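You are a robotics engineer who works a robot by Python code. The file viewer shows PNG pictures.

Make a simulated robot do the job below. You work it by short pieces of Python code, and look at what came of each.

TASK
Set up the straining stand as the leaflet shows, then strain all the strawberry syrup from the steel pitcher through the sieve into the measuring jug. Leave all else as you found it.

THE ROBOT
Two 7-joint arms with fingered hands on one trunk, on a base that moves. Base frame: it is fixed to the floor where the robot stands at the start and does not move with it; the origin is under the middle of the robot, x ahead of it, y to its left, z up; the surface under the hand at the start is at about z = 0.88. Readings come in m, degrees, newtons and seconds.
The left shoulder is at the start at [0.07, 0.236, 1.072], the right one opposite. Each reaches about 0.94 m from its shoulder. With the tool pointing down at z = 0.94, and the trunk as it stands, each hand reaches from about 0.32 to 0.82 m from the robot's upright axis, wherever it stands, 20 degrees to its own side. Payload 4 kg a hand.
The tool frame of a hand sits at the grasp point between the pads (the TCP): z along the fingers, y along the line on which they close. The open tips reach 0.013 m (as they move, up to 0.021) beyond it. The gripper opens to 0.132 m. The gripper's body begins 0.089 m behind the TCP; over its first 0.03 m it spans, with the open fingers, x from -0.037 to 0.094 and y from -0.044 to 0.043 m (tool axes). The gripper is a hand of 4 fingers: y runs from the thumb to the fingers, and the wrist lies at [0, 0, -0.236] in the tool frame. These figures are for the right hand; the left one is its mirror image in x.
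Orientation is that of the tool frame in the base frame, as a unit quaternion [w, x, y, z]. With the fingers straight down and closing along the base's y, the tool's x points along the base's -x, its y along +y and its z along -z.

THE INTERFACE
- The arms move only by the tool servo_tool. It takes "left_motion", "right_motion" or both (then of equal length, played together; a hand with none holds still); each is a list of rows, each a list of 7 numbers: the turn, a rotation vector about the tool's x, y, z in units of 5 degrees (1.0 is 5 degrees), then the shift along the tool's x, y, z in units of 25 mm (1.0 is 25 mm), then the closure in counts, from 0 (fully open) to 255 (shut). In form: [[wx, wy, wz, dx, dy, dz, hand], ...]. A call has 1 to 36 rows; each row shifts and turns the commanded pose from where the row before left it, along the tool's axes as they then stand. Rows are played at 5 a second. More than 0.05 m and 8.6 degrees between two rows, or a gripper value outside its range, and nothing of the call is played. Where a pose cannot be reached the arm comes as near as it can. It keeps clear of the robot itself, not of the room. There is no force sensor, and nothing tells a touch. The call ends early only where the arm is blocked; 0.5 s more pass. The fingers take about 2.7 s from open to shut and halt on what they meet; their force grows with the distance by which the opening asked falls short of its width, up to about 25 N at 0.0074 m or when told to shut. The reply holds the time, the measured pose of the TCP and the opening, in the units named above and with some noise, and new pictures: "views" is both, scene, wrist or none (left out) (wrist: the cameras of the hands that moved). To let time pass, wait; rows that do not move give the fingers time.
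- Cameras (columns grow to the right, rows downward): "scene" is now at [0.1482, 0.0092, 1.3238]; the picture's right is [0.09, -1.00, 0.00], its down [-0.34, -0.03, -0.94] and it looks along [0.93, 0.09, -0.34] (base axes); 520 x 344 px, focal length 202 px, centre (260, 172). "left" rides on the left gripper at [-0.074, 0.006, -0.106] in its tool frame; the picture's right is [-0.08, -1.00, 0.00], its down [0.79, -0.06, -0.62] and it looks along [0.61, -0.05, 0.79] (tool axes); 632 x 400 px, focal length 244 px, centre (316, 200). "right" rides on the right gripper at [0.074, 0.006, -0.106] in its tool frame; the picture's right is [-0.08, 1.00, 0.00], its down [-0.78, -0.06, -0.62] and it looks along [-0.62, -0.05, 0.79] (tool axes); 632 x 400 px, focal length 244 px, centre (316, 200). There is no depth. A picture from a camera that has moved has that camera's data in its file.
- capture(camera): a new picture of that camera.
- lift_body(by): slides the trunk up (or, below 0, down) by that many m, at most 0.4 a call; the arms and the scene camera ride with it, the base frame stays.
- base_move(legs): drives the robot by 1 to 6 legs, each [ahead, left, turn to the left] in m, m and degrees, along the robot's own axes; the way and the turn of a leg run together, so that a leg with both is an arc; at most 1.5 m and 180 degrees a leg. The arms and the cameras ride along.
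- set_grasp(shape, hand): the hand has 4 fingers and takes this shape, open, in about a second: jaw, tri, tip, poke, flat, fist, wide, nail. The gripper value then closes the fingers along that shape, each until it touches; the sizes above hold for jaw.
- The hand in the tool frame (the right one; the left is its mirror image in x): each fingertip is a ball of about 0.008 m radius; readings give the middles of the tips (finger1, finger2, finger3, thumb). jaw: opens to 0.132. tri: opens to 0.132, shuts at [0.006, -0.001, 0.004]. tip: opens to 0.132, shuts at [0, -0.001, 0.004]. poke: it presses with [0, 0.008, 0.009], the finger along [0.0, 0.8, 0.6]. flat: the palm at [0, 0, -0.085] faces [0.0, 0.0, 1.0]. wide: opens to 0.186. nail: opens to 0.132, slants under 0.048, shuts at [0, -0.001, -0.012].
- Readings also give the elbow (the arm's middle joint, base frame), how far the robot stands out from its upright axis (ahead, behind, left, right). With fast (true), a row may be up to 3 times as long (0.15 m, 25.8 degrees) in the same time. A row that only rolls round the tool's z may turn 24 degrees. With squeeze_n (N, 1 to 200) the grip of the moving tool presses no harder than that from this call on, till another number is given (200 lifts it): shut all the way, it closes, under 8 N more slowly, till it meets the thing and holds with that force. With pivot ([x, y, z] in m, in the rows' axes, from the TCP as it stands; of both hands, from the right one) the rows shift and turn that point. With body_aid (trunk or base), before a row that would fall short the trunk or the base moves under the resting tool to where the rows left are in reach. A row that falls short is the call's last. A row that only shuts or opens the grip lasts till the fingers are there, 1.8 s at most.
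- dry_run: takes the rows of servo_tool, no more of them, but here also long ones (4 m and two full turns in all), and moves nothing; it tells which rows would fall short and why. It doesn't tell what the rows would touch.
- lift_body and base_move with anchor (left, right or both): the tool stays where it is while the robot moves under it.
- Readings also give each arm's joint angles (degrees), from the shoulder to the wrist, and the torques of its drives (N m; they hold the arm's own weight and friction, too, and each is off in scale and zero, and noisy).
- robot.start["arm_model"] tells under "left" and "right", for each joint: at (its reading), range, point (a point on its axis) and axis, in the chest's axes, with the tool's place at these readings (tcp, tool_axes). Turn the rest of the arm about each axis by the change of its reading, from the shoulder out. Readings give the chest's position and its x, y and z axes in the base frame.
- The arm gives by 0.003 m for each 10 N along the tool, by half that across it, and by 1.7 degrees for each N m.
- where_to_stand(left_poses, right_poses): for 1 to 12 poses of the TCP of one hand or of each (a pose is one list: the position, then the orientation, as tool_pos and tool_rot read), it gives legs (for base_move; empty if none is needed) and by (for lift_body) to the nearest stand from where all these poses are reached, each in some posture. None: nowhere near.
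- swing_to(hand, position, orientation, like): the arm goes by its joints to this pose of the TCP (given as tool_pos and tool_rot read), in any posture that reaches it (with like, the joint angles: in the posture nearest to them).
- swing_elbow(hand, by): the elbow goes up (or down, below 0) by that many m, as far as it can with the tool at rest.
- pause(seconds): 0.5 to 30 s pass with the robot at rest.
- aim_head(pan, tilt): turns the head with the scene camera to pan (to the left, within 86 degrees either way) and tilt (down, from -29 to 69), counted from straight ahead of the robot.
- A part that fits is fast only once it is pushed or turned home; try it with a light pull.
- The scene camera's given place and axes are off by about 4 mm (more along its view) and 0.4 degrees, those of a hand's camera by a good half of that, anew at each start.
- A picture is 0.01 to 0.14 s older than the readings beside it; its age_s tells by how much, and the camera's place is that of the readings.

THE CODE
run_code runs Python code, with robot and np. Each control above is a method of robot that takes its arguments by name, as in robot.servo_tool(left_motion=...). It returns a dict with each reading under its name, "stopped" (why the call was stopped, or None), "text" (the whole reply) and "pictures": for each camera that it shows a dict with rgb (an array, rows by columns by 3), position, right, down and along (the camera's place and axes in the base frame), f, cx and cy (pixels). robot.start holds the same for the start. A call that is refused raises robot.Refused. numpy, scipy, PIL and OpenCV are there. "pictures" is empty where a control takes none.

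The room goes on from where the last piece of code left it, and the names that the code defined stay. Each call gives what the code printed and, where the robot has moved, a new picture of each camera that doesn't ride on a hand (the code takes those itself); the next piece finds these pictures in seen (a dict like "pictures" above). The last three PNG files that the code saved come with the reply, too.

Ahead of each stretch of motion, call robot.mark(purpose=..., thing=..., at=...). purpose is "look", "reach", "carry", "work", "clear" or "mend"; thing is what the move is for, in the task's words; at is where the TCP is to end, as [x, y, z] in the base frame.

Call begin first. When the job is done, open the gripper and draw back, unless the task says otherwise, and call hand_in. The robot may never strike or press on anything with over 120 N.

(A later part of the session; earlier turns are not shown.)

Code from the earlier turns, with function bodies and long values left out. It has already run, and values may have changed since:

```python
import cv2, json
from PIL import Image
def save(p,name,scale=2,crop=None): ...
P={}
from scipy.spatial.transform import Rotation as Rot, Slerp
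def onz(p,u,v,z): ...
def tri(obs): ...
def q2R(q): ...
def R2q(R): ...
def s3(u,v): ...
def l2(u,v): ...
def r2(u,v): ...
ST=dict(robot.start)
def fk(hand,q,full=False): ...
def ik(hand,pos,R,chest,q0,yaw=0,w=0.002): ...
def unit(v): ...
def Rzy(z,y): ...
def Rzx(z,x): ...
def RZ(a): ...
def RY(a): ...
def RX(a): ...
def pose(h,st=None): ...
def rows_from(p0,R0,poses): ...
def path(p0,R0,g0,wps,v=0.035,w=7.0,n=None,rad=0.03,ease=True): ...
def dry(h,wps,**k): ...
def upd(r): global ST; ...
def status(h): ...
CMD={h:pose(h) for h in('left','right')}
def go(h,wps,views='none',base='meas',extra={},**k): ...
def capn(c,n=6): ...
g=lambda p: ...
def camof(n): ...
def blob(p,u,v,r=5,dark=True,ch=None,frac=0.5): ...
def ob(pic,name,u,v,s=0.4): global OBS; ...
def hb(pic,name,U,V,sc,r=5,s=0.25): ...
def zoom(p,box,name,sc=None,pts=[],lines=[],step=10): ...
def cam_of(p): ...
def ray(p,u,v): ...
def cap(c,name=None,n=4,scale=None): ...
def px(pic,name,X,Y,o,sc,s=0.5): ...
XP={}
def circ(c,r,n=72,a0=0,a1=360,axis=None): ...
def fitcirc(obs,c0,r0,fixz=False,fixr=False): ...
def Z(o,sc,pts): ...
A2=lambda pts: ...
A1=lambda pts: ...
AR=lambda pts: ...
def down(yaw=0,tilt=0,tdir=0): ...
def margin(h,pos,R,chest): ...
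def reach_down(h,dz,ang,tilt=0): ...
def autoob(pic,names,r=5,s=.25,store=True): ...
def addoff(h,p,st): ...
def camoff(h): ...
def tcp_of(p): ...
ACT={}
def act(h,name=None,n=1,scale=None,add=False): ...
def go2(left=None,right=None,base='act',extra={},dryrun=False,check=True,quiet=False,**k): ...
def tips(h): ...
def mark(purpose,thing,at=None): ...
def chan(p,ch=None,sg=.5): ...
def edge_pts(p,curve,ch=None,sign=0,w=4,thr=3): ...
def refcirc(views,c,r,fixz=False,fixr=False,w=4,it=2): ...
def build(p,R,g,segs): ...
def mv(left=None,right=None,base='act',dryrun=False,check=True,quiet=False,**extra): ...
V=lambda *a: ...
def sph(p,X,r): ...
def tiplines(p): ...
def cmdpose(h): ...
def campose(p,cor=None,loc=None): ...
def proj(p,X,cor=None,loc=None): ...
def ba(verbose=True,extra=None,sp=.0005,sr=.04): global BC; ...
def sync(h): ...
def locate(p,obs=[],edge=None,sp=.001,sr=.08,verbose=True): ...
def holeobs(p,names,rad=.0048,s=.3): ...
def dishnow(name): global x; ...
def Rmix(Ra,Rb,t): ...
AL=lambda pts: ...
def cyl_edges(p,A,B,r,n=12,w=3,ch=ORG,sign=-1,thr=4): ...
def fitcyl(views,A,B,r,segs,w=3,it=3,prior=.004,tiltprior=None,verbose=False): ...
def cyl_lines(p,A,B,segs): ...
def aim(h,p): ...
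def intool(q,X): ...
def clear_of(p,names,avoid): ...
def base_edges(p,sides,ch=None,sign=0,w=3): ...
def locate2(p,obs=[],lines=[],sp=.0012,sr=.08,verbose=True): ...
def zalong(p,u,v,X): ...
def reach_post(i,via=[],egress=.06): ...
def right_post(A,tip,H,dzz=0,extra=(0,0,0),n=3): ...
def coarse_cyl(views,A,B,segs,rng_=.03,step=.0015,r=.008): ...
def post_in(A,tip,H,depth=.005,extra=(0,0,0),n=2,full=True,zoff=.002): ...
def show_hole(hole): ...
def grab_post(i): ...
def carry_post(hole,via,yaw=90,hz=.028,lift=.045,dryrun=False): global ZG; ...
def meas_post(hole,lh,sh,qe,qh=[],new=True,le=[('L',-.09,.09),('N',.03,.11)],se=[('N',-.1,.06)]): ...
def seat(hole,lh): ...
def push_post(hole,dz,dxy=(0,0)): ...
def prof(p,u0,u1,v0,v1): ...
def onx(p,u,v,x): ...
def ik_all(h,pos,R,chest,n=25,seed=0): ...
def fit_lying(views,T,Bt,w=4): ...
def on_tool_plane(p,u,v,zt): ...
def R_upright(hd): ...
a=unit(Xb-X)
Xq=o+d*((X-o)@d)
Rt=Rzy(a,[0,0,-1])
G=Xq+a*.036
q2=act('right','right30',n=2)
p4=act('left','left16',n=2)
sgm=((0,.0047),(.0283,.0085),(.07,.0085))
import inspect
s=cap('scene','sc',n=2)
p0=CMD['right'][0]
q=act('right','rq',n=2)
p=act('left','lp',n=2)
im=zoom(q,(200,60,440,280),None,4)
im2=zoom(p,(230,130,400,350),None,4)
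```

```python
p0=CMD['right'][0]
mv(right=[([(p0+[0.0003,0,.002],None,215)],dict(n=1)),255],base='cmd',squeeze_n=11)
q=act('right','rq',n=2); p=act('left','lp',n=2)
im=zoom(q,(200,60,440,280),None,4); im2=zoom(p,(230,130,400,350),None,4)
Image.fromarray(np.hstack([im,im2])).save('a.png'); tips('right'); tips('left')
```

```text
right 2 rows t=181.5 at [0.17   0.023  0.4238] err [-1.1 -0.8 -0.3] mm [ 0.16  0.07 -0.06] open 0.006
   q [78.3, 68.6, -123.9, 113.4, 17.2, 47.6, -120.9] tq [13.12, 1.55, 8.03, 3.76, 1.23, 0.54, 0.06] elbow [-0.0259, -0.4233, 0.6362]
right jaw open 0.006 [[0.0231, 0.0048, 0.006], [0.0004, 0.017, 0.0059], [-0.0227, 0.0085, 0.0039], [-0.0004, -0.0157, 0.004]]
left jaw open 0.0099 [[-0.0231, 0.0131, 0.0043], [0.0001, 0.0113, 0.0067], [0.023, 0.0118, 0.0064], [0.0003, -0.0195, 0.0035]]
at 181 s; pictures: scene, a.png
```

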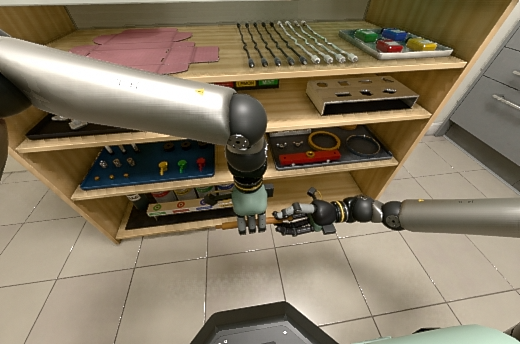

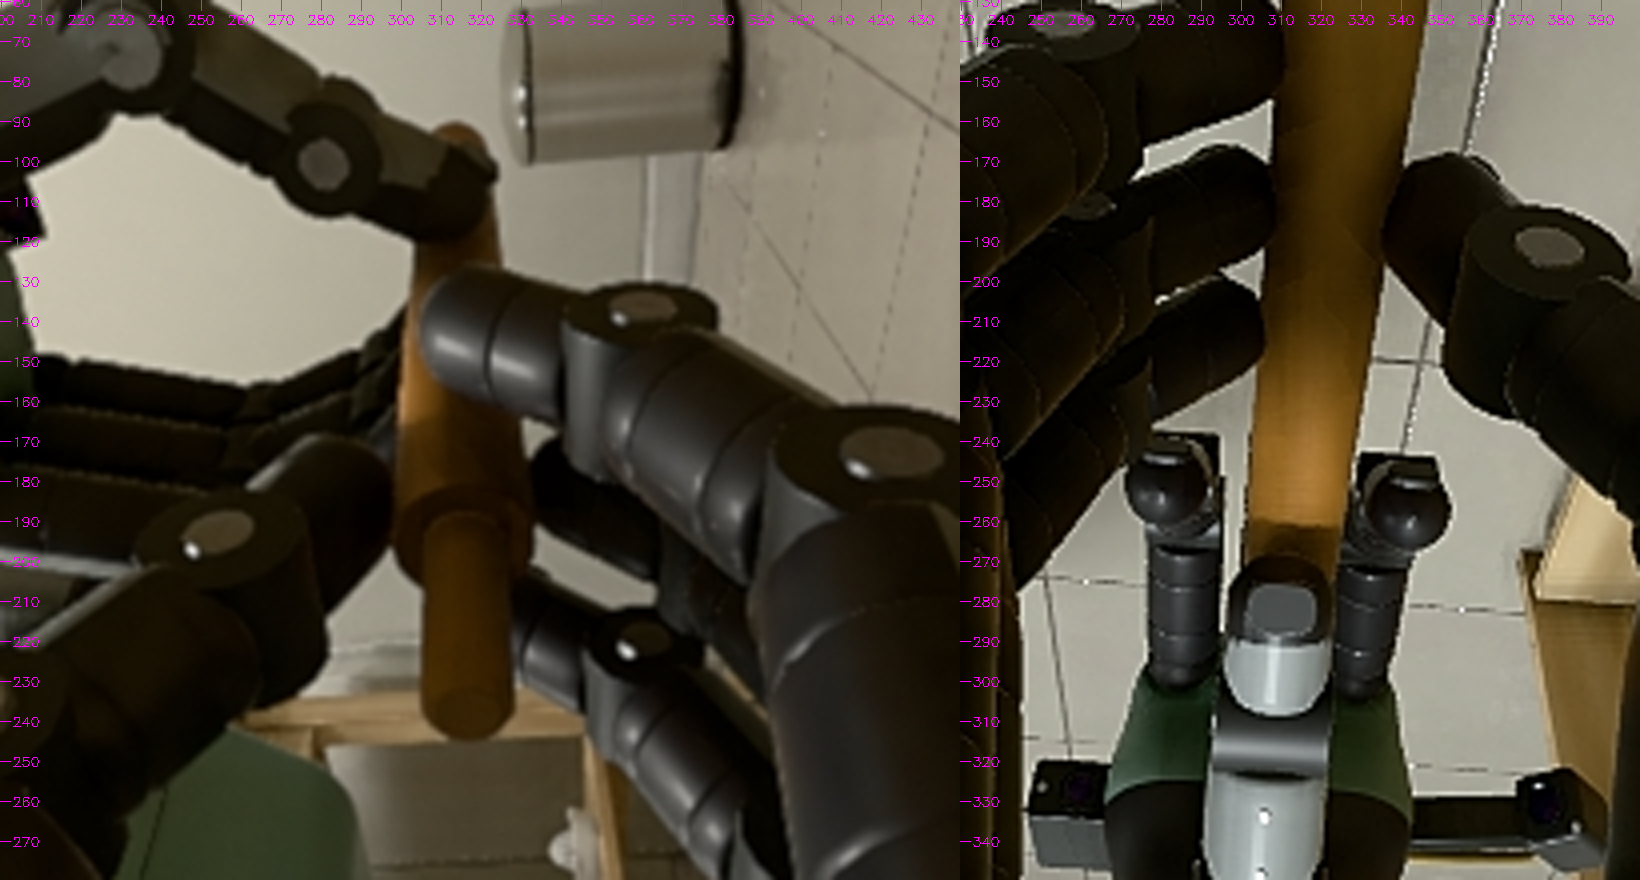

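```python
pl=CMD['left'][0]; pr=CMD['right'][0]
DB=V(0.2995,-0.006,0.63)
Lobs=V(0.5247,0.3544,1.0294)-DB+[0,0.004,0.0]; RLobs=down(100,22,-80)
Rtr=V(0.4826-0.012,0.0455-0.004,1.115)-DB
print(Lobs,Rtr)
segL=[([(pl+[0,0,.05],None,160),(pl+[0.02,.12,.07],None,160),(Lobs,RLobs,160)],dict(v=.18))]
segR=[([(pr,)],dict(n=2)),([(Rtr,down(180))],dict(w=35))]
mv(left=segL,right=segR,base='cmd',dryrun=True)
```

```text
[0.2252 0.3644 0.3994] [0.1711 0.0475 0.485 ]
DRY 7 rows: every row is in reach
left fingertips at the last pose, as now bent (base frame): [[0.21, 0.381, 0.386], [0.215, 0.36, 0.394], [0.218, 0.339, 0.402], [0.244, 0.366, 0.396]]
right fingertips at the last pose, as now bent (base frame): [[0.194, 0.043, 0.479], [0.171, 0.031, 0.479], [0.148, 0.041, 0.48], [0.171, 0.064, 0.481]]
at 181 s; pictures: scene
```

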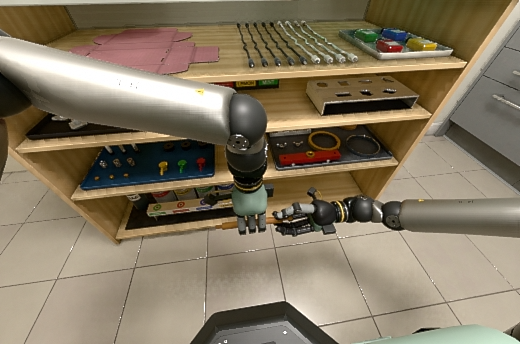

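```python
mark('mend','long post',Rtr)
segL=[170,([(pl+[0,0,.045],None,160),(pl+[0.02,.12,.06],None,160),(Lobs,RLobs,160)],dict(v=.03))]
segR=[255,([(pr,)],dict(n=2)),([(Rtr,down(180))],dict(w=7))]
mv(left=segL,right=segR,base='cmd')
q=act('right','rq',n=2); p=act('left','lp',n=2)
Image.fromarray(np.hstack([q['rgb'],p['rgb']]).astype(np.uint8)).save('a.png'); tips('right')
```

```text
left 18 rows t=187.3 at [0.2232 0.3649 0.4001] err [-2.   0.5  0.7] mm [ 0.13 -0.27  0.15] open 0.0473
   q [116.4, 65.9, -121.3, 121.7, -58.2, 14.0, -22.9] tq [13.01, -6.08, 8.64, -0.67, 0.77, 0.06, 0.25] elbow [-0.009, 0.6673, 0.7466]
right 18 rows t=187.3 at [0.1705 0.0457 0.4843] err [-0.6 -1.8 -0.7] mm [-0.08  0.26 -0.05] open 0.0064
   q [128.0, 23.7, -111.8, 124.0, -66.0, 25.7, -81.0] tq [16.74, 0.7, 7.62, -5.37, 0.08, 0.01, 0.07] elbow [0.1002, -0.2254, 0.8833]
right jaw open 0.0064 [[0.0225, 0.0009, 0.0029], [0.0, 0.0177, 0.0047], [-0.0234, 0.0031, 0.0022], [0.001, -0.0118, 0.003]]
at 187 s; pictures: scene, a.png
```

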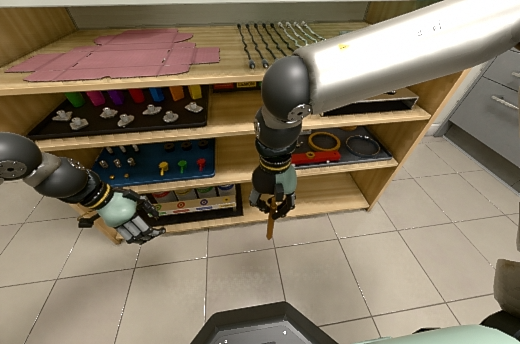

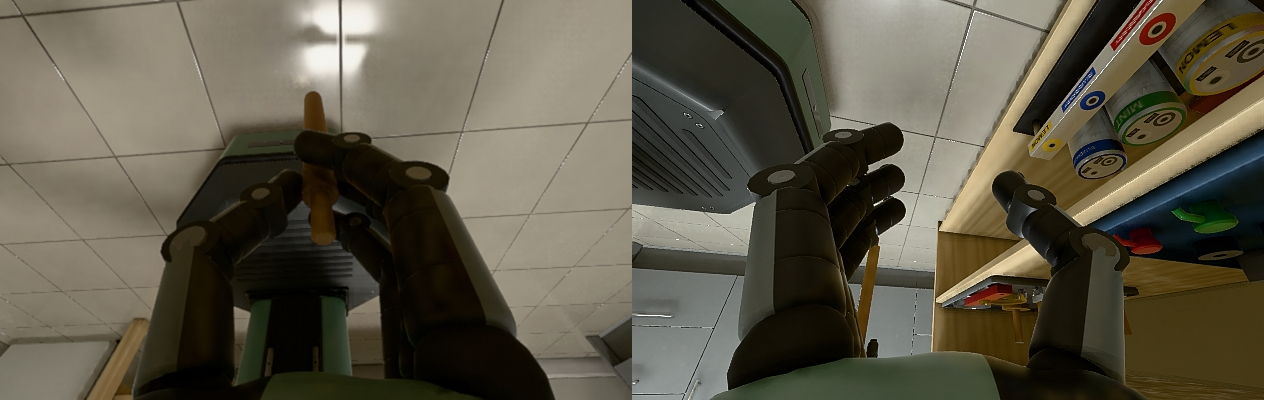

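```python
print({k:v for k,v in ST.items() if k.startswith(('chest','trunk','robot','stands'))})
mark('mend','long post',Rtr+[0,0,.63])
r=upd(robot.lift_body(by=0.33)); print(r['text'][:300]); tips('right')
r=upd(robot.lift_body(by=0.30)); print(r['text']); tips('right')
q=act('right','rq',n=2); p=act('left','lp',n=2)
Image.fromarray(np.hstack([q['rgb'],p['rgb']]).astype(np.uint8)).save('a.png')
```

```text
{'trunk travel left (down, up)': [-0.168, 0.772], 'robot x, y, heading': [-0.2395, 0.1304, -0.1], 'stands out': [0.528, 0.288, 0.621, 0.419], 'chest position': [-0.2344, 0.126, 0.6898], 'chest axes': [[1.0, -0.0028, -0.0031], [0.0028, 1.0, -0.0009], [0.0031, 0.0009, 1.0]]}
time: 191.8
left_tool_pos: [0.2226, 0.3661, 0.7307]
left_tool_rot: [0.12, 0.752, -0.631, 0.147]
left_opening: 0.0473
left_shape: jaw
left_fingertips: [[-0.0229, 0.0318, 0.0049], [0.0001, 0.032, 0.0046], [0.0226, 0.0324, 0.0051], [-0.0003, -0.0336, 0.0039]]
left_joint angles: [116.7, 66.1, -121.7, 12
right jaw open 0.0064 [[0.0225, 0.0009, 0.0029], [0.0, 0.0177, 0.0047], [-0.0234, 0.0031, 0.0022], [0.001, -0.0118, 0.003]]
time: 196.0
left_tool_pos: [0.2239, 0.3655, 1.0313]
left_tool_rot: [0.12, 0.752, -0.631, 0.147]
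left_opening: 0.0473
left_shape: jaw
left_fingertips: [[-0.0229, 0.0318, 0.0049], [0.0001, 0.032, 0.0046], [0.0226, 0.0324, 0.0051], [-0.0003, -0.0336, 0.0039]]
left_joint angles: [117.0, 66.1, -121.8, 122.0, -58.2, 14.2, -22.9]
left_joint torques: [13.39, -5.82, 8.83, -0.53, 0.59, 0.18, 0.29]
left_elbow: [-0.012, 0.6703, 1.3759]
right_tool_pos: [0.1722, 0.0487, 1.113]
right_tool_rot: [0.001, 1.0, -0.001, -0.003]
right_opening: 0.0064
right_shape: jaw
right_fingertips: [[0.0225, 0.0009, 0.0029], [0.0, 0.0177, 0.0047], [-0.0234, 0.0031, 0.0022], [0.001, -0.0118, 0.003]]
right_joint angles: [128.4, 23.6, -112.0, 124.2, -65.6, 26.0, -80.7]
right_joint torques: [17.66, 0.75, 7.82, -5.3, 0.0, 0.09, 0.08]
right_elbow: [0.0978, -0.2247, 1.5126]
trunk travel left (down, up): [-0.798, 0.142]
robot x, y, heading: [-0.2395, 0.1304, -0.1]
stands out: [0.529, 0.288, 0.623, 0.418]
chest position: [-0.2317, 0.1274, 1.3163]
chest axes: [[1.0, -0.0029, -0.0032], [0.0029, 1.0, -0.0011], [0.0032, 0.0011, 1.0]]
head pan, tilt: [-8.0, 45.9]
right jaw open 0.0064 [[0.0225, 0.0009, 0.0029], [0.0, 0.0177, 0.0047], [-0.0234, 0.0031, 0.0022], [0.001, -0.0118, 0.003]]
at 196 s; pictures: scene, a.png
```

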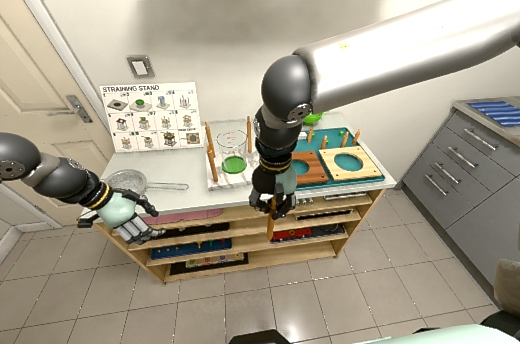

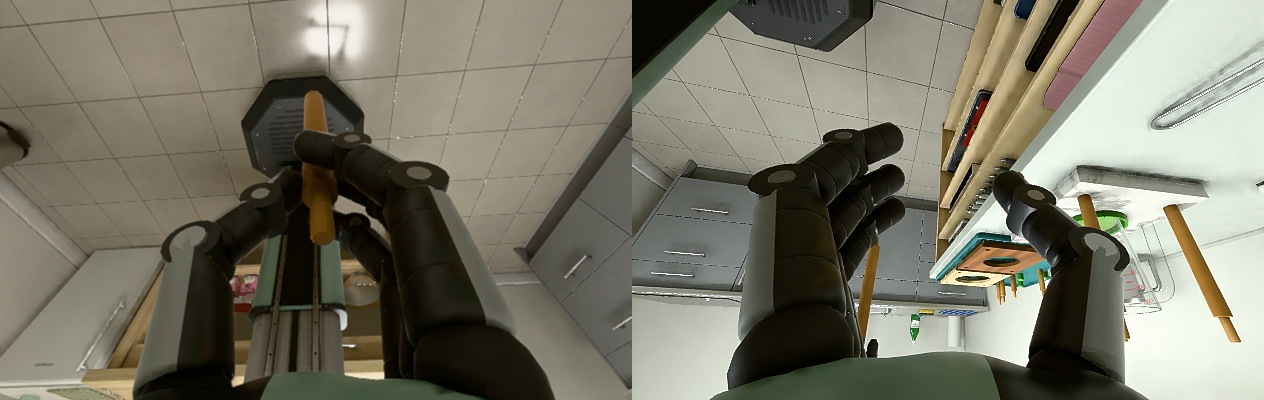

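```python
mark('mend','long post',[0.472,0.044,1.113])
r=upd(robot.base_move(legs=[[0.2995,-0.005,0.1]])); print(r['text']); 
for h in('left','right'):
    act(h,h+'m',n=2); CMD[h]=ACT[h]; 
    c=cmdpose(h); print(h,ACT[h][0],c[0],np.degrees(Rot.from_matrix(c[1]@ACT[h][1].T).as_rotvec()))
    sync(h)
Image.fromarray(np.hstack([P['rightm']['rgb'],P['leftm']['rgb']]).astype(np.uint8)).save('a.png')
```

```text
time: 198.9
left_tool_pos: [0.5246, 0.3606, 1.0299]
left_tool_rot: [0.121, 0.754, -0.629, 0.146]
left_opening: 0.0473
left_shape: jaw
left_fingertips: [[-0.0229, 0.0318, 0.0049], [0.0001, 0.032, 0.0046], [0.0226, 0.0324, 0.0051], [-0.0003, -0.0336, 0.0039]]
left_joint angles: [117.1, 65.9, -121.7, 121.9, -58.4, 14.5, -22.7]
left_joint torques: [13.37, -6.08, 9.15, -0.47, 0.6, 0.09, 0.22]
left_elbow: [0.2906, 0.6624, 1.3778]
right_tool_pos: [0.4722, 0.0427, 1.1145]
right_tool_rot: [0.002, 1.0, 0.001, -0.002]
right_opening: 0.0064
right_shape: jaw
right_fingertips: [[0.0225, 0.0009, 0.0029], [0.0, 0.0177, 0.0047], [-0.0234, 0.0031, 0.0022], [0.001, -0.0118, 0.003]]
right_joint angles: [128.6, 23.7, -111.9, 124.4, -65.7, 26.0, -80.6]
right_joint torques: [17.63, 0.6, 7.85, -5.1, 0.08, -0.05, 0.14]
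right_elbow: [0.3984, -0.2327, 1.5135]
trunk travel left (down, up): [-0.796, 0.144]
robot x, y, heading: [0.0656, 0.1183, 0.2]
stands out: [0.529, 0.288, 0.622, 0.419]
chest position: [0.0682, 0.122, 1.3165]
chest axes: [[1.0, 0.0004, -0.0035], [-0.0004, 1.0, -0.0009], [0.0035, 0.0009, 1.0]]
head pan, tilt: [-8.0, 45.9]
left [0.5226 0.3609 1.0306] [0.5231 0.3601 1.0307] [-0.306  -0.1427  0.0413]
right [0.4727 0.0422 1.1146] [0.4716 0.0425 1.1141] [ 0.1786 -0.771   0.5341]
at 199 s; pictures: scene, a.png
```

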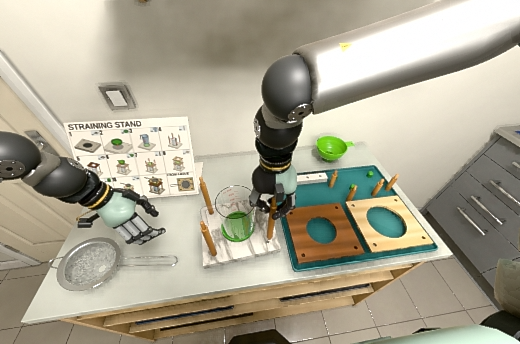

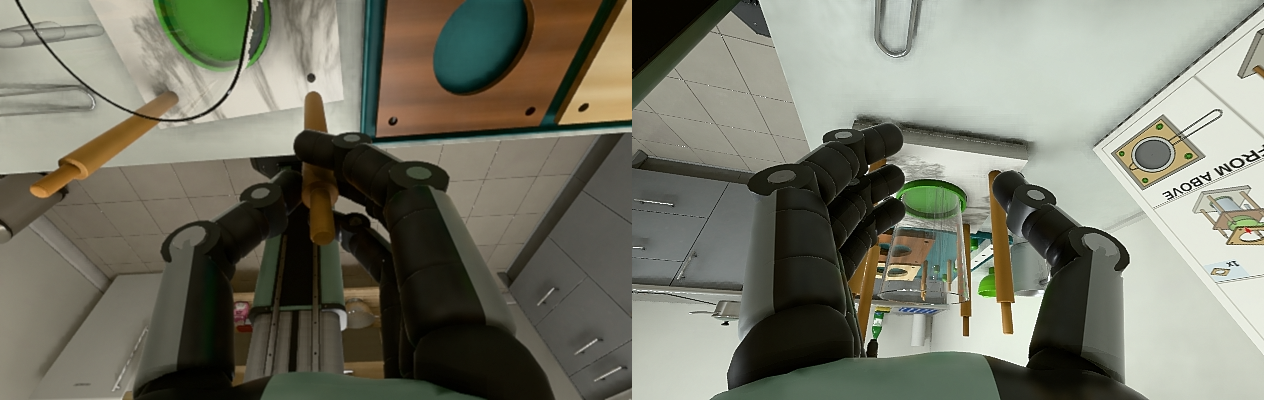

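```python
H=XP['bNR']; tgt=V(H[0],H[1]+.002,1.088)
mark('mend','long post',tgt)
mv(left=[([(CMD['left'][0],None,0)],dict(n=4))],right=[([(aim('right',tgt),)],dict(n=4))],base='cmd')
robot.pause(seconds=0.5)
ZG=1.055
act('right','rightm',n=2);act('left','leftm',n=3);cap('scene','scenem',n=4)
Image.fromarray(np.hstack([P['rightm']['rgb'],P['leftm']['rgb']]).astype(np.uint8)).save('b.png')
A,tip=meas_post('bNR',[],['dNL','dFL','dFR'],[('N',-.115,-.03),('R',-.10,-.04)],qh=['dNL'],new=False)
```

```text
left 4 rows t=200.9 at [0.5219 0.3602 1.03  ] err [-1.2  0.1 -0.7] mm [ 0.   -0.02 -0.07] open 0.1246
   q [117.1, 66.0, -121.7, 122.1, -58.4, 14.4, -22.5] tq [12.64, -5.65, 9.06, -0.72, 0.68, 0.08, 0.26] elbow [0.2897, 0.6606, 1.3775]
right 4 rows t=200.9 at [0.4814 0.047  1.0885] err [-0.1 -0.8  1. ] mm [-0.12 -0.1   0.06] open 0.0064
   q [125.1, 22.0, -113.6, 122.7, -64.6, 22.2, -81.2] tq [17.87, 0.49, 7.82, -5.13, 0.05, 0.05, 0.05] elbow [0.4133, -0.2158, 1.4981]
left loc [ 0.9 -0.9  0.5] [-0.01 -0.02  0.02] res [] line rms 1.63
scene loc [-0.  -0.2 -0.3] [-0.01  0.01 -0.01] res [(-0.1, -0.1), (1.0, 1.2), (-0.0, -0.1)] line rms 
right loc [-1.   2.2  0.1] [0.03 0.02 0.02] res [(0.1, -0.1)] line rms 0.79
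  n [37, 16, 32] bias [ 0.2  -0.07 -0.26] sd [0.52 1.04 0.46 0.21]
tcp [0.4805 0.0492 1.0886] tip-hole [-1.8  4.  14.4] top-hole [ -1.1  -1.3 176.5] tilt [ 0.2219 -1.8559]
right jaw open 0.0064 [[0.0225, 0.0009, 0.0029], [0.0, 0.0177, 0.0047], [-0.0234, 0.0031, 0.0022], [0.001, -0.0118, 0.003]]
at 202 s; pictures: scene, b.png, a.png
```

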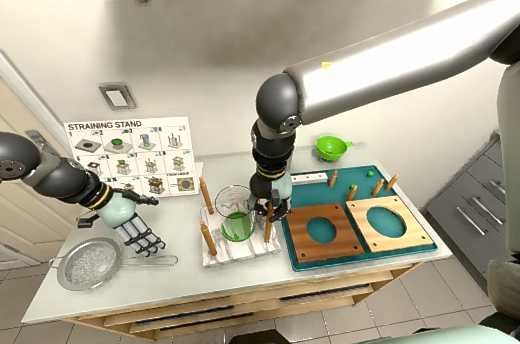

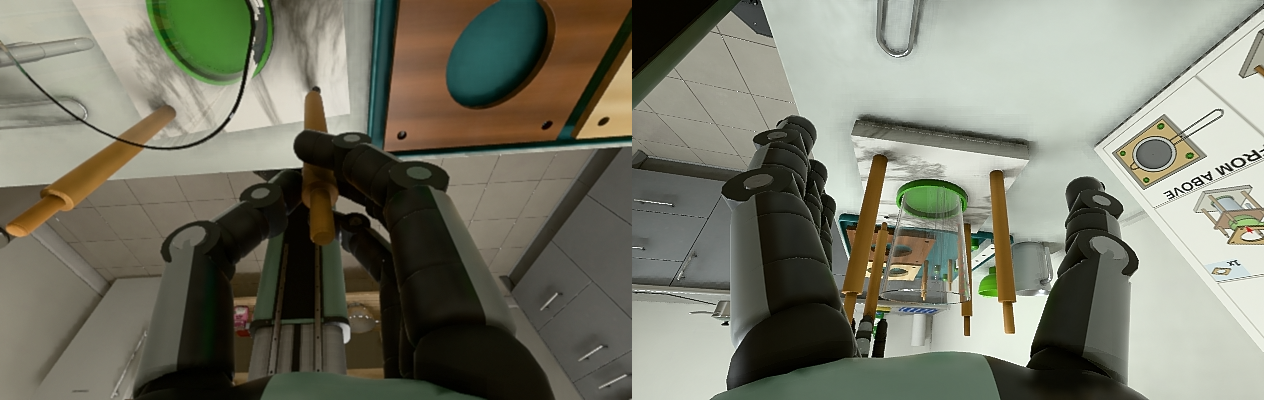

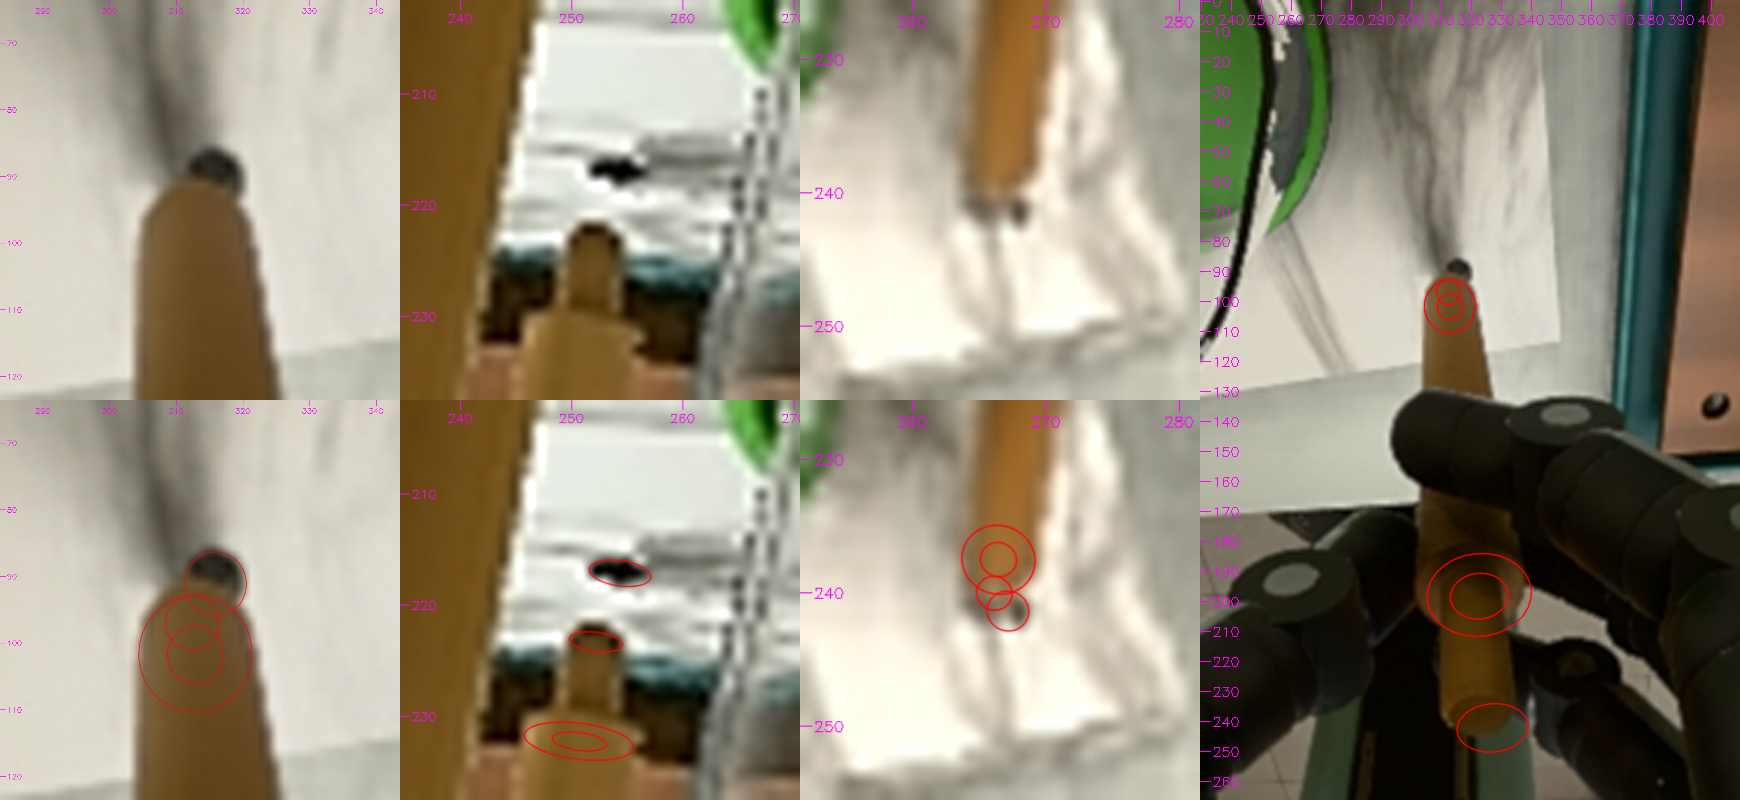

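```python
A2=A+[0,.0013,0]
mark('mend','long post',[H[0],H[1]+.002,1.069])
post_in(A2,tip,H,depth=.005,zoff=0.0,n=2)
show_hole('bNR')
```

```text
shift [ 1.1  0.1 -0. ] h 0.014377992618867186
right 5 rows t=202.8 at [0.482  0.0475 1.0692] err [-0.5 -0.4  1.2] mm [ 0.13 -0.14  0.1 ] open 0.0064
   q [123.2, 20.2, -114.7, 122.3, -64.6, 19.7, -80.5] tq [18.56, 0.87, 7.61, -4.02, 0.08, -0.07, 0.15] elbow [0.4229, -0.2107, 1.4894]
right jaw open 0.0064 [[0.0225, 0.0009, 0.0029], [0.0, 0.0177, 0.0047], [-0.0234, 0.0031, 0.0022], [0.001, -0.0118, 0.003]]
at 203 s; pictures: scene, a.png
```

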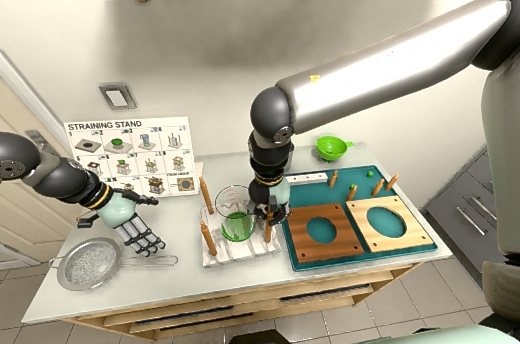

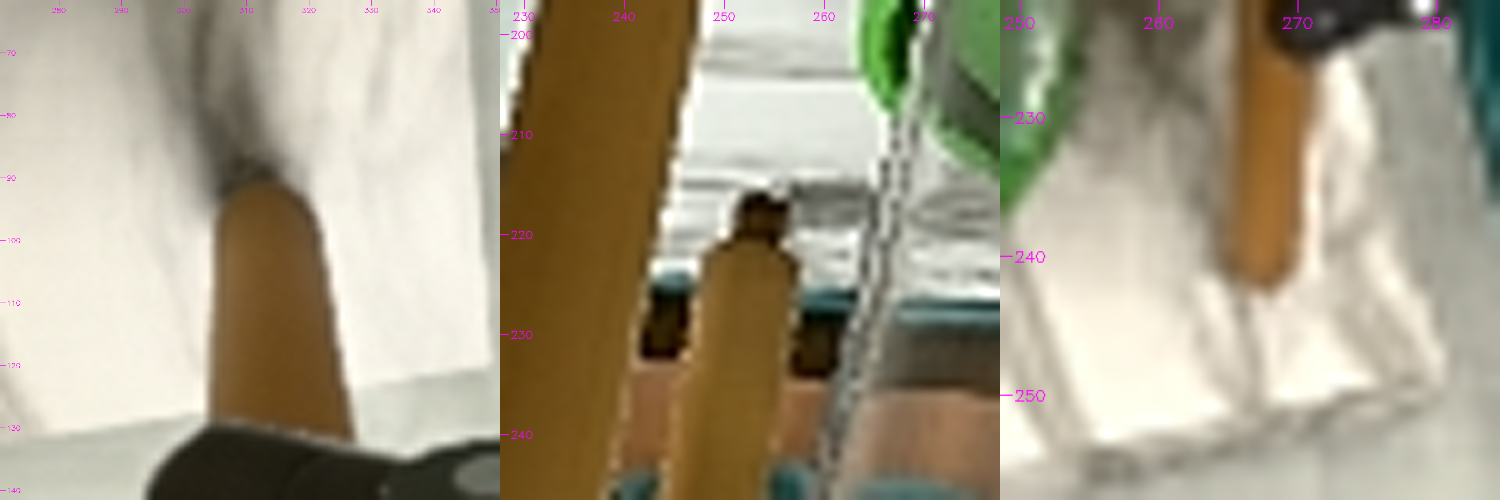

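```python
p0=CMD['right'][0]
mark('work','long post',[H[0],H[1]+.002,1.057])
mv(right=[([(p0+[0,0,-.015],)],dict(n=4,ease=False)),255],base='cmd',squeeze_n=15)
seat('bNR',[])
```

```text
right 5 rows t=203.9 at [0.4813 0.0493 1.0573] err [-1.3  1.5  4.3] mm [ 0.18 -0.15  0.06] open 0.0046
   q [121.6, 19.8, -115.5, 121.9, -64.1, 17.9, -80.7] tq [15.38, 0.23, 5.35, -4.1, 0.12, -0.19, 0.01] elbow [0.4282, -0.2071, 1.484]
left loc [ 1.1  0.1 -0.5] [ 0.02 -0.06 -0.  ] res [] line rms 1.68
right jaw open 0.0046 [[0.0229, -0.0018, 0.0025], [0.0, 0.0177, 0.0047], [-0.0232, -0.0006, 0.0011], [0.001, -0.0118, 0.003]]
at 204 s; pictures: scene, a.png
```

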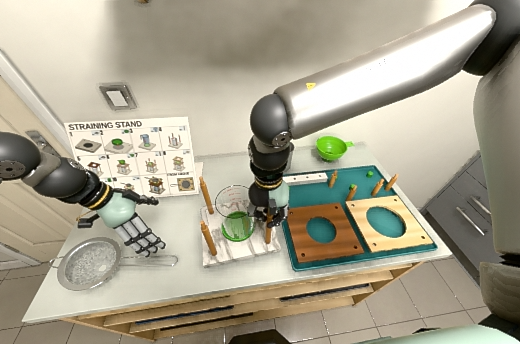

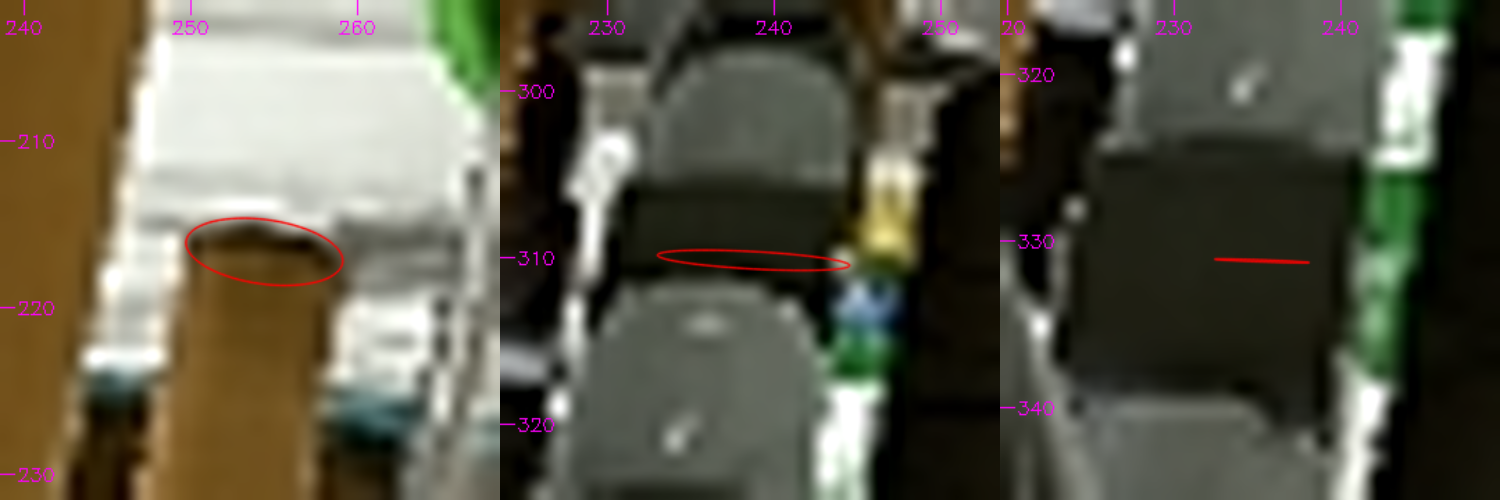

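```python
p0=CMD['right'][0]
mv(right=[([(p0+[0,0,-.0025],)],dict(n=2,ease=False))],base='cmd')
p1=act('left','l1',n=3)
p0=CMD['right'][0]
mv(right=[([(p0+[0,0,.0075],)],dict(n=2,ease=False))],base='cmd')
p2=act('left','l2',n=3)
ims=[]
for pp in (P['leftm'],p1,p2):
    c=proj(pp,H); ims.append(cv2.resize(zoom(pp,(c[0]-15,c[1]-15,c[0]+15,c[1]+15),None,12),(500,500)))
Image.fromarray(np.hstack(ims)).save('a.png');tips('right')
```

```text
right 2 rows t=204.7 at [0.4818 0.0485 1.0548] err [-0.7  0.6  4.3] mm [ 0.19 -0.24  0.11] open 0.0045
   q [121.4, 19.7, -115.7, 121.8, -64.0, 17.7, -80.9] tq [14.95, 0.21, 4.68, -4.25, 0.0, -0.65, 0.04] elbow [0.4296, -0.2075, 1.4772]
right 2 rows t=205.4 at [0.4827 0.0481 1.0568] err [ 0.1  0.2 -1.2] mm [ 0.16 -0.01 -0.07] open 0.0037
   q [121.6, 20.0, -115.5, 122.1, -64.2, 18.0, -80.7] tq [19.83, 1.13, 7.6, -4.17, -0.35, -0.09, -0.04] elbow [0.4256, -0.2097, 1.4831]
right jaw open 0.0037 [[0.0229, -0.0018, 0.0025], [0.0004, 0.0165, 0.0055], [-0.0232, -0.0006, 0.0011], [-0.0002, -0.0116, 0.005]]
at 205 s; pictures: scene, a.png
```

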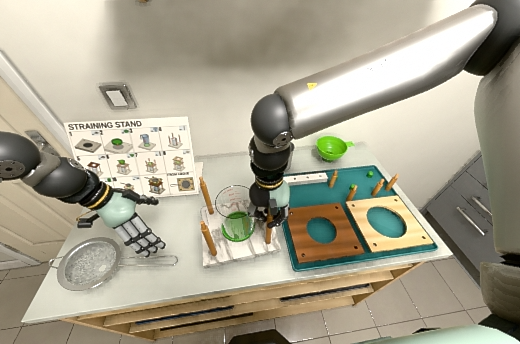

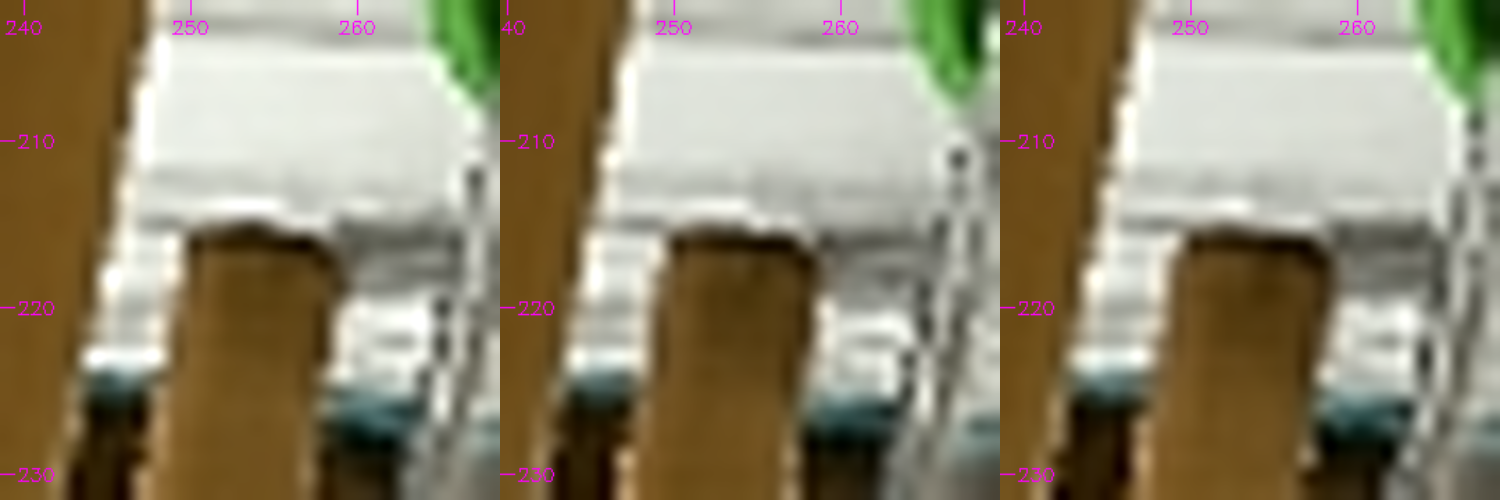

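```python
p0=CMD['right'][0]
DC=(XP['dNL']+XP['dNR']+XP['dFL']+XP['dFR'])/4; print(DC,[XP[k] for k in('dNL','dNR','dFL','dFR')])
mark('clear','long post',[p0[0],p0[1],1.118])
mv(right=[([(p0+[0,0,-.001],None,180)],dict(n=1)),180,([(V(p0[0],p0[1],1.12),None,170)],dict(n=3,ease=False))],base='cmd',squeeze_n=200)
pre=V(DC[0]+.070,DC[1],0.985)
mark('reach','dark board',pre)
mv(right=[([(V(.52,-.06,1.12),down(140),140),(pre,down(90),110)],dict())],base='cmd')
q=act('right','rq',n=3); p=act('left','lp',n=3); s=cap('scene','sc',n=3)
save(q,'a.png',2); save(p,'b.png',2)
```

```text
[ 0.4998 -0.1399  0.9101] [array([ 0.4249, -0.0548,  0.9101]), array([ 0.4247, -0.2248,  0.9101]), array([ 0.5749, -0.055 ,  0.91  ]), array([ 0.5747, -0.225 ,  0.91  ])]
right 5 rows t=206.9 at [0.4825 0.047  1.1213] err [-0.1 -0.9  1.3] mm [ 0.12 -0.12  0.07] open 0.0309
   q [128.8, 21.7, -111.7, 121.4, -67.2, 27.2, -82.0] tq [16.77, 0.35, 7.19, -5.91, -0.01, 0.08, 0.04] elbow [0.4011, -0.2134, 1.5208]
right 15 rows t=210.7 at [ 0.5725 -0.1413  0.9861] err [ 2.7 -1.4  1.1] mm [0.18 0.   0.15] open 0.0748
   q [113.0, 43.9, -125.6, 108.2, -66.5, 9.6, -29.0] tq [18.98, -1.98, 8.8, -3.02, 0.02, 0.1, 0.03] elbow [0.3873, -0.3377, 1.4043]
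at 211 s; pictures: scene, a.png, b.png
```

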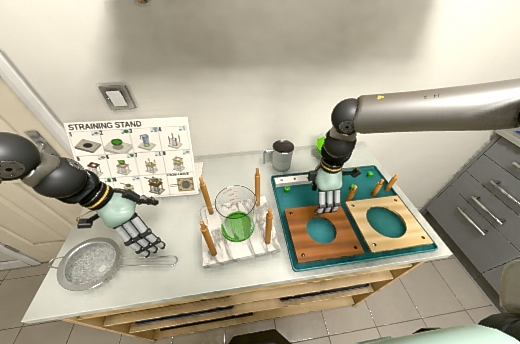

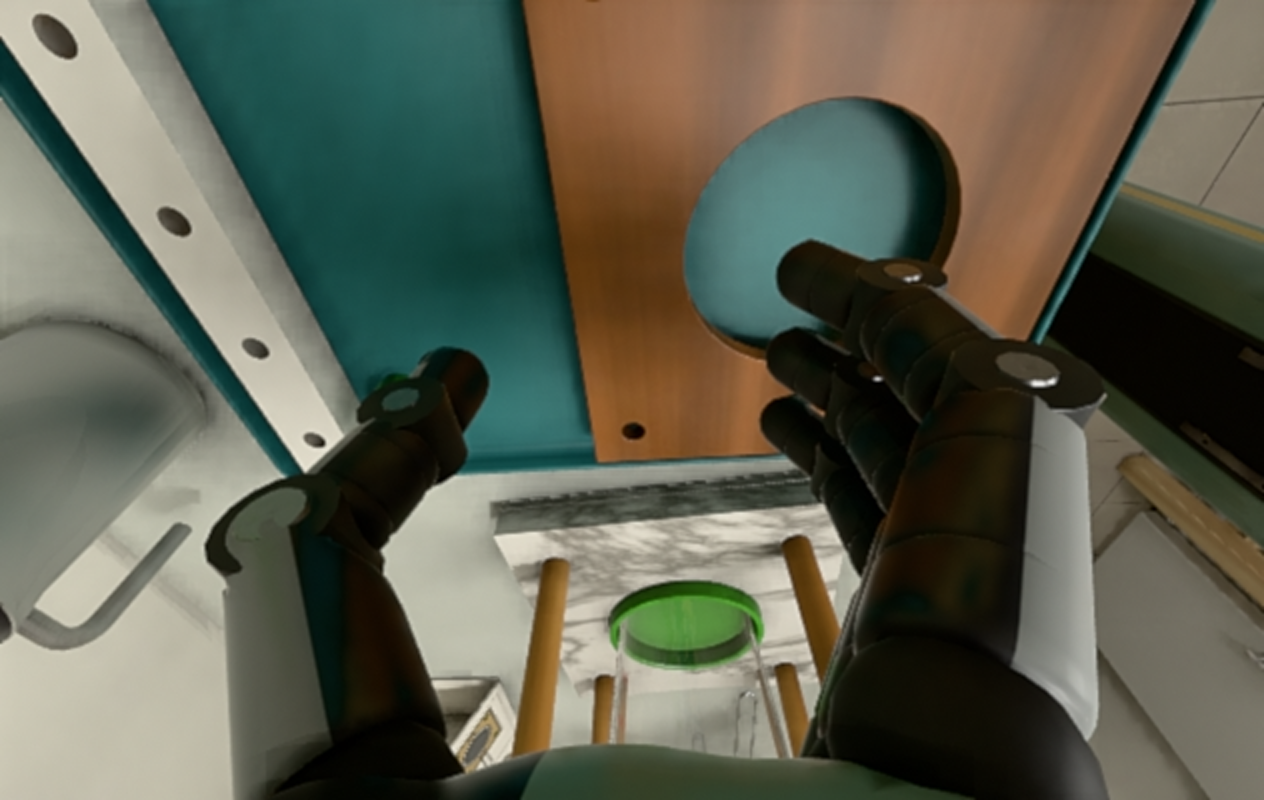

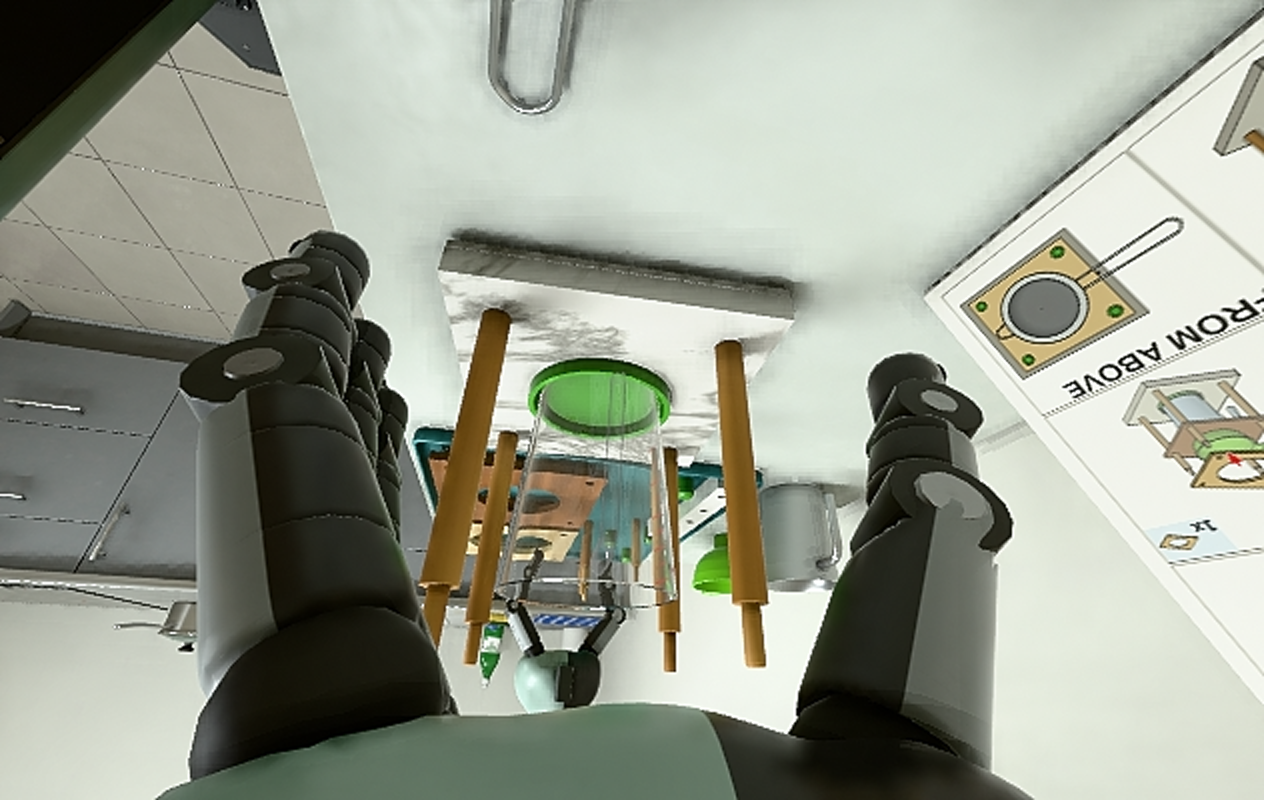

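```python
q=P['rq']; p=P['lp']
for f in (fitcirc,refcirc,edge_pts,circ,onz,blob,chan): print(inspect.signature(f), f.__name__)
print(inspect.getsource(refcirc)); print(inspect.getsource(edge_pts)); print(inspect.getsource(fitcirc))
locate2(q,holeobs(q,['dFL'],.006),base_edges(q,[('R',-.08,.08)]))
L=[proj(q,circ(V(DC[0],DC[1],z),.05)) for z in(.9101,.9001)]
L+=[proj(q,np.array([[DC[0]+.095,DC[1]-.1,.9101],[DC[0]+.095,DC[1]+.105,.9101],[DC[0]-.095,DC[1]+.105,.9101]]))]
zoom(q,(250,20,500,250),'a.png',5,lines=L)
locate2(p,[],base_edges(p,[('L',-.09,.09),('N',.03,.11)]))
L=[]
for k in('bFL','bNL','bFR','bNR'):
    for z,r in((1.066,.0085),(1.094,.0045)): L.append(proj(p,circ(V(XP[k][0],XP[k][1],z),r)))
zoom(p,(195,270,400,345),'b.png',8,lines=L)
```

```text
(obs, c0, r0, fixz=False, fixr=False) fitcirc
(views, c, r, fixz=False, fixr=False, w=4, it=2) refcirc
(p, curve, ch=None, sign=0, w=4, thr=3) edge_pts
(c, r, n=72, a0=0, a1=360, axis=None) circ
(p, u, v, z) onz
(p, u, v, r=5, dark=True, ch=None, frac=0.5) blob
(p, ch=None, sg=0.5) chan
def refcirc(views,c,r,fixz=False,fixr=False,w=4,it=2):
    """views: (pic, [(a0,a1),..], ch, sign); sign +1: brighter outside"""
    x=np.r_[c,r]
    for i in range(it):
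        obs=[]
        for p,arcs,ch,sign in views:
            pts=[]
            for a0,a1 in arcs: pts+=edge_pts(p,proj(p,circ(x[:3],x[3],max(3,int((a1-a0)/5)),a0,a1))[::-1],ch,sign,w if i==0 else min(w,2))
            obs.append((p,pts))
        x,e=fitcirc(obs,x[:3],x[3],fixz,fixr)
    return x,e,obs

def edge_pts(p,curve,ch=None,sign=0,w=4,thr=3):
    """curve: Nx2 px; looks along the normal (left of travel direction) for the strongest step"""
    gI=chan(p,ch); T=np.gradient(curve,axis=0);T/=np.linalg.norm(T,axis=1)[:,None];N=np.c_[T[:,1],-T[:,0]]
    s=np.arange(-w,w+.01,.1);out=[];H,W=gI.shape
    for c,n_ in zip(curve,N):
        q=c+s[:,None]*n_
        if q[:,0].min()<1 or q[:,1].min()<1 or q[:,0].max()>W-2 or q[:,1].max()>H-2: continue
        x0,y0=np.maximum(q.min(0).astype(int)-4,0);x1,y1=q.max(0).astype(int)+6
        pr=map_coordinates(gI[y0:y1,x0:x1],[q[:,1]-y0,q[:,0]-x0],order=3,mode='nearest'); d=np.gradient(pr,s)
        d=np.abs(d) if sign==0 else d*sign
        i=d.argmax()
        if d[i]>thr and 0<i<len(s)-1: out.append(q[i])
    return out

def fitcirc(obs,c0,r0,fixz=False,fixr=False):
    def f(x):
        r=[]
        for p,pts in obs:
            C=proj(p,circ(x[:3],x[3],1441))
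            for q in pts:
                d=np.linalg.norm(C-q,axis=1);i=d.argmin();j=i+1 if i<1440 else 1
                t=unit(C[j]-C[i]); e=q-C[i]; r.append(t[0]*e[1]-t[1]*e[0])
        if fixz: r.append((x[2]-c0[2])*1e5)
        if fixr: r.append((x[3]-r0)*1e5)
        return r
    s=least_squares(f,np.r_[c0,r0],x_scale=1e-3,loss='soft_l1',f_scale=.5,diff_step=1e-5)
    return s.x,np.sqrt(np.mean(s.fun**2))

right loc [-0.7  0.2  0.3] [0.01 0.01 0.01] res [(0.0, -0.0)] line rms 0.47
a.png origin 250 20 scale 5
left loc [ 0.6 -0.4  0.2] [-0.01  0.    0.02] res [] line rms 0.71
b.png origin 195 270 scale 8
at 211 s; pictures: a.png, b.png
```

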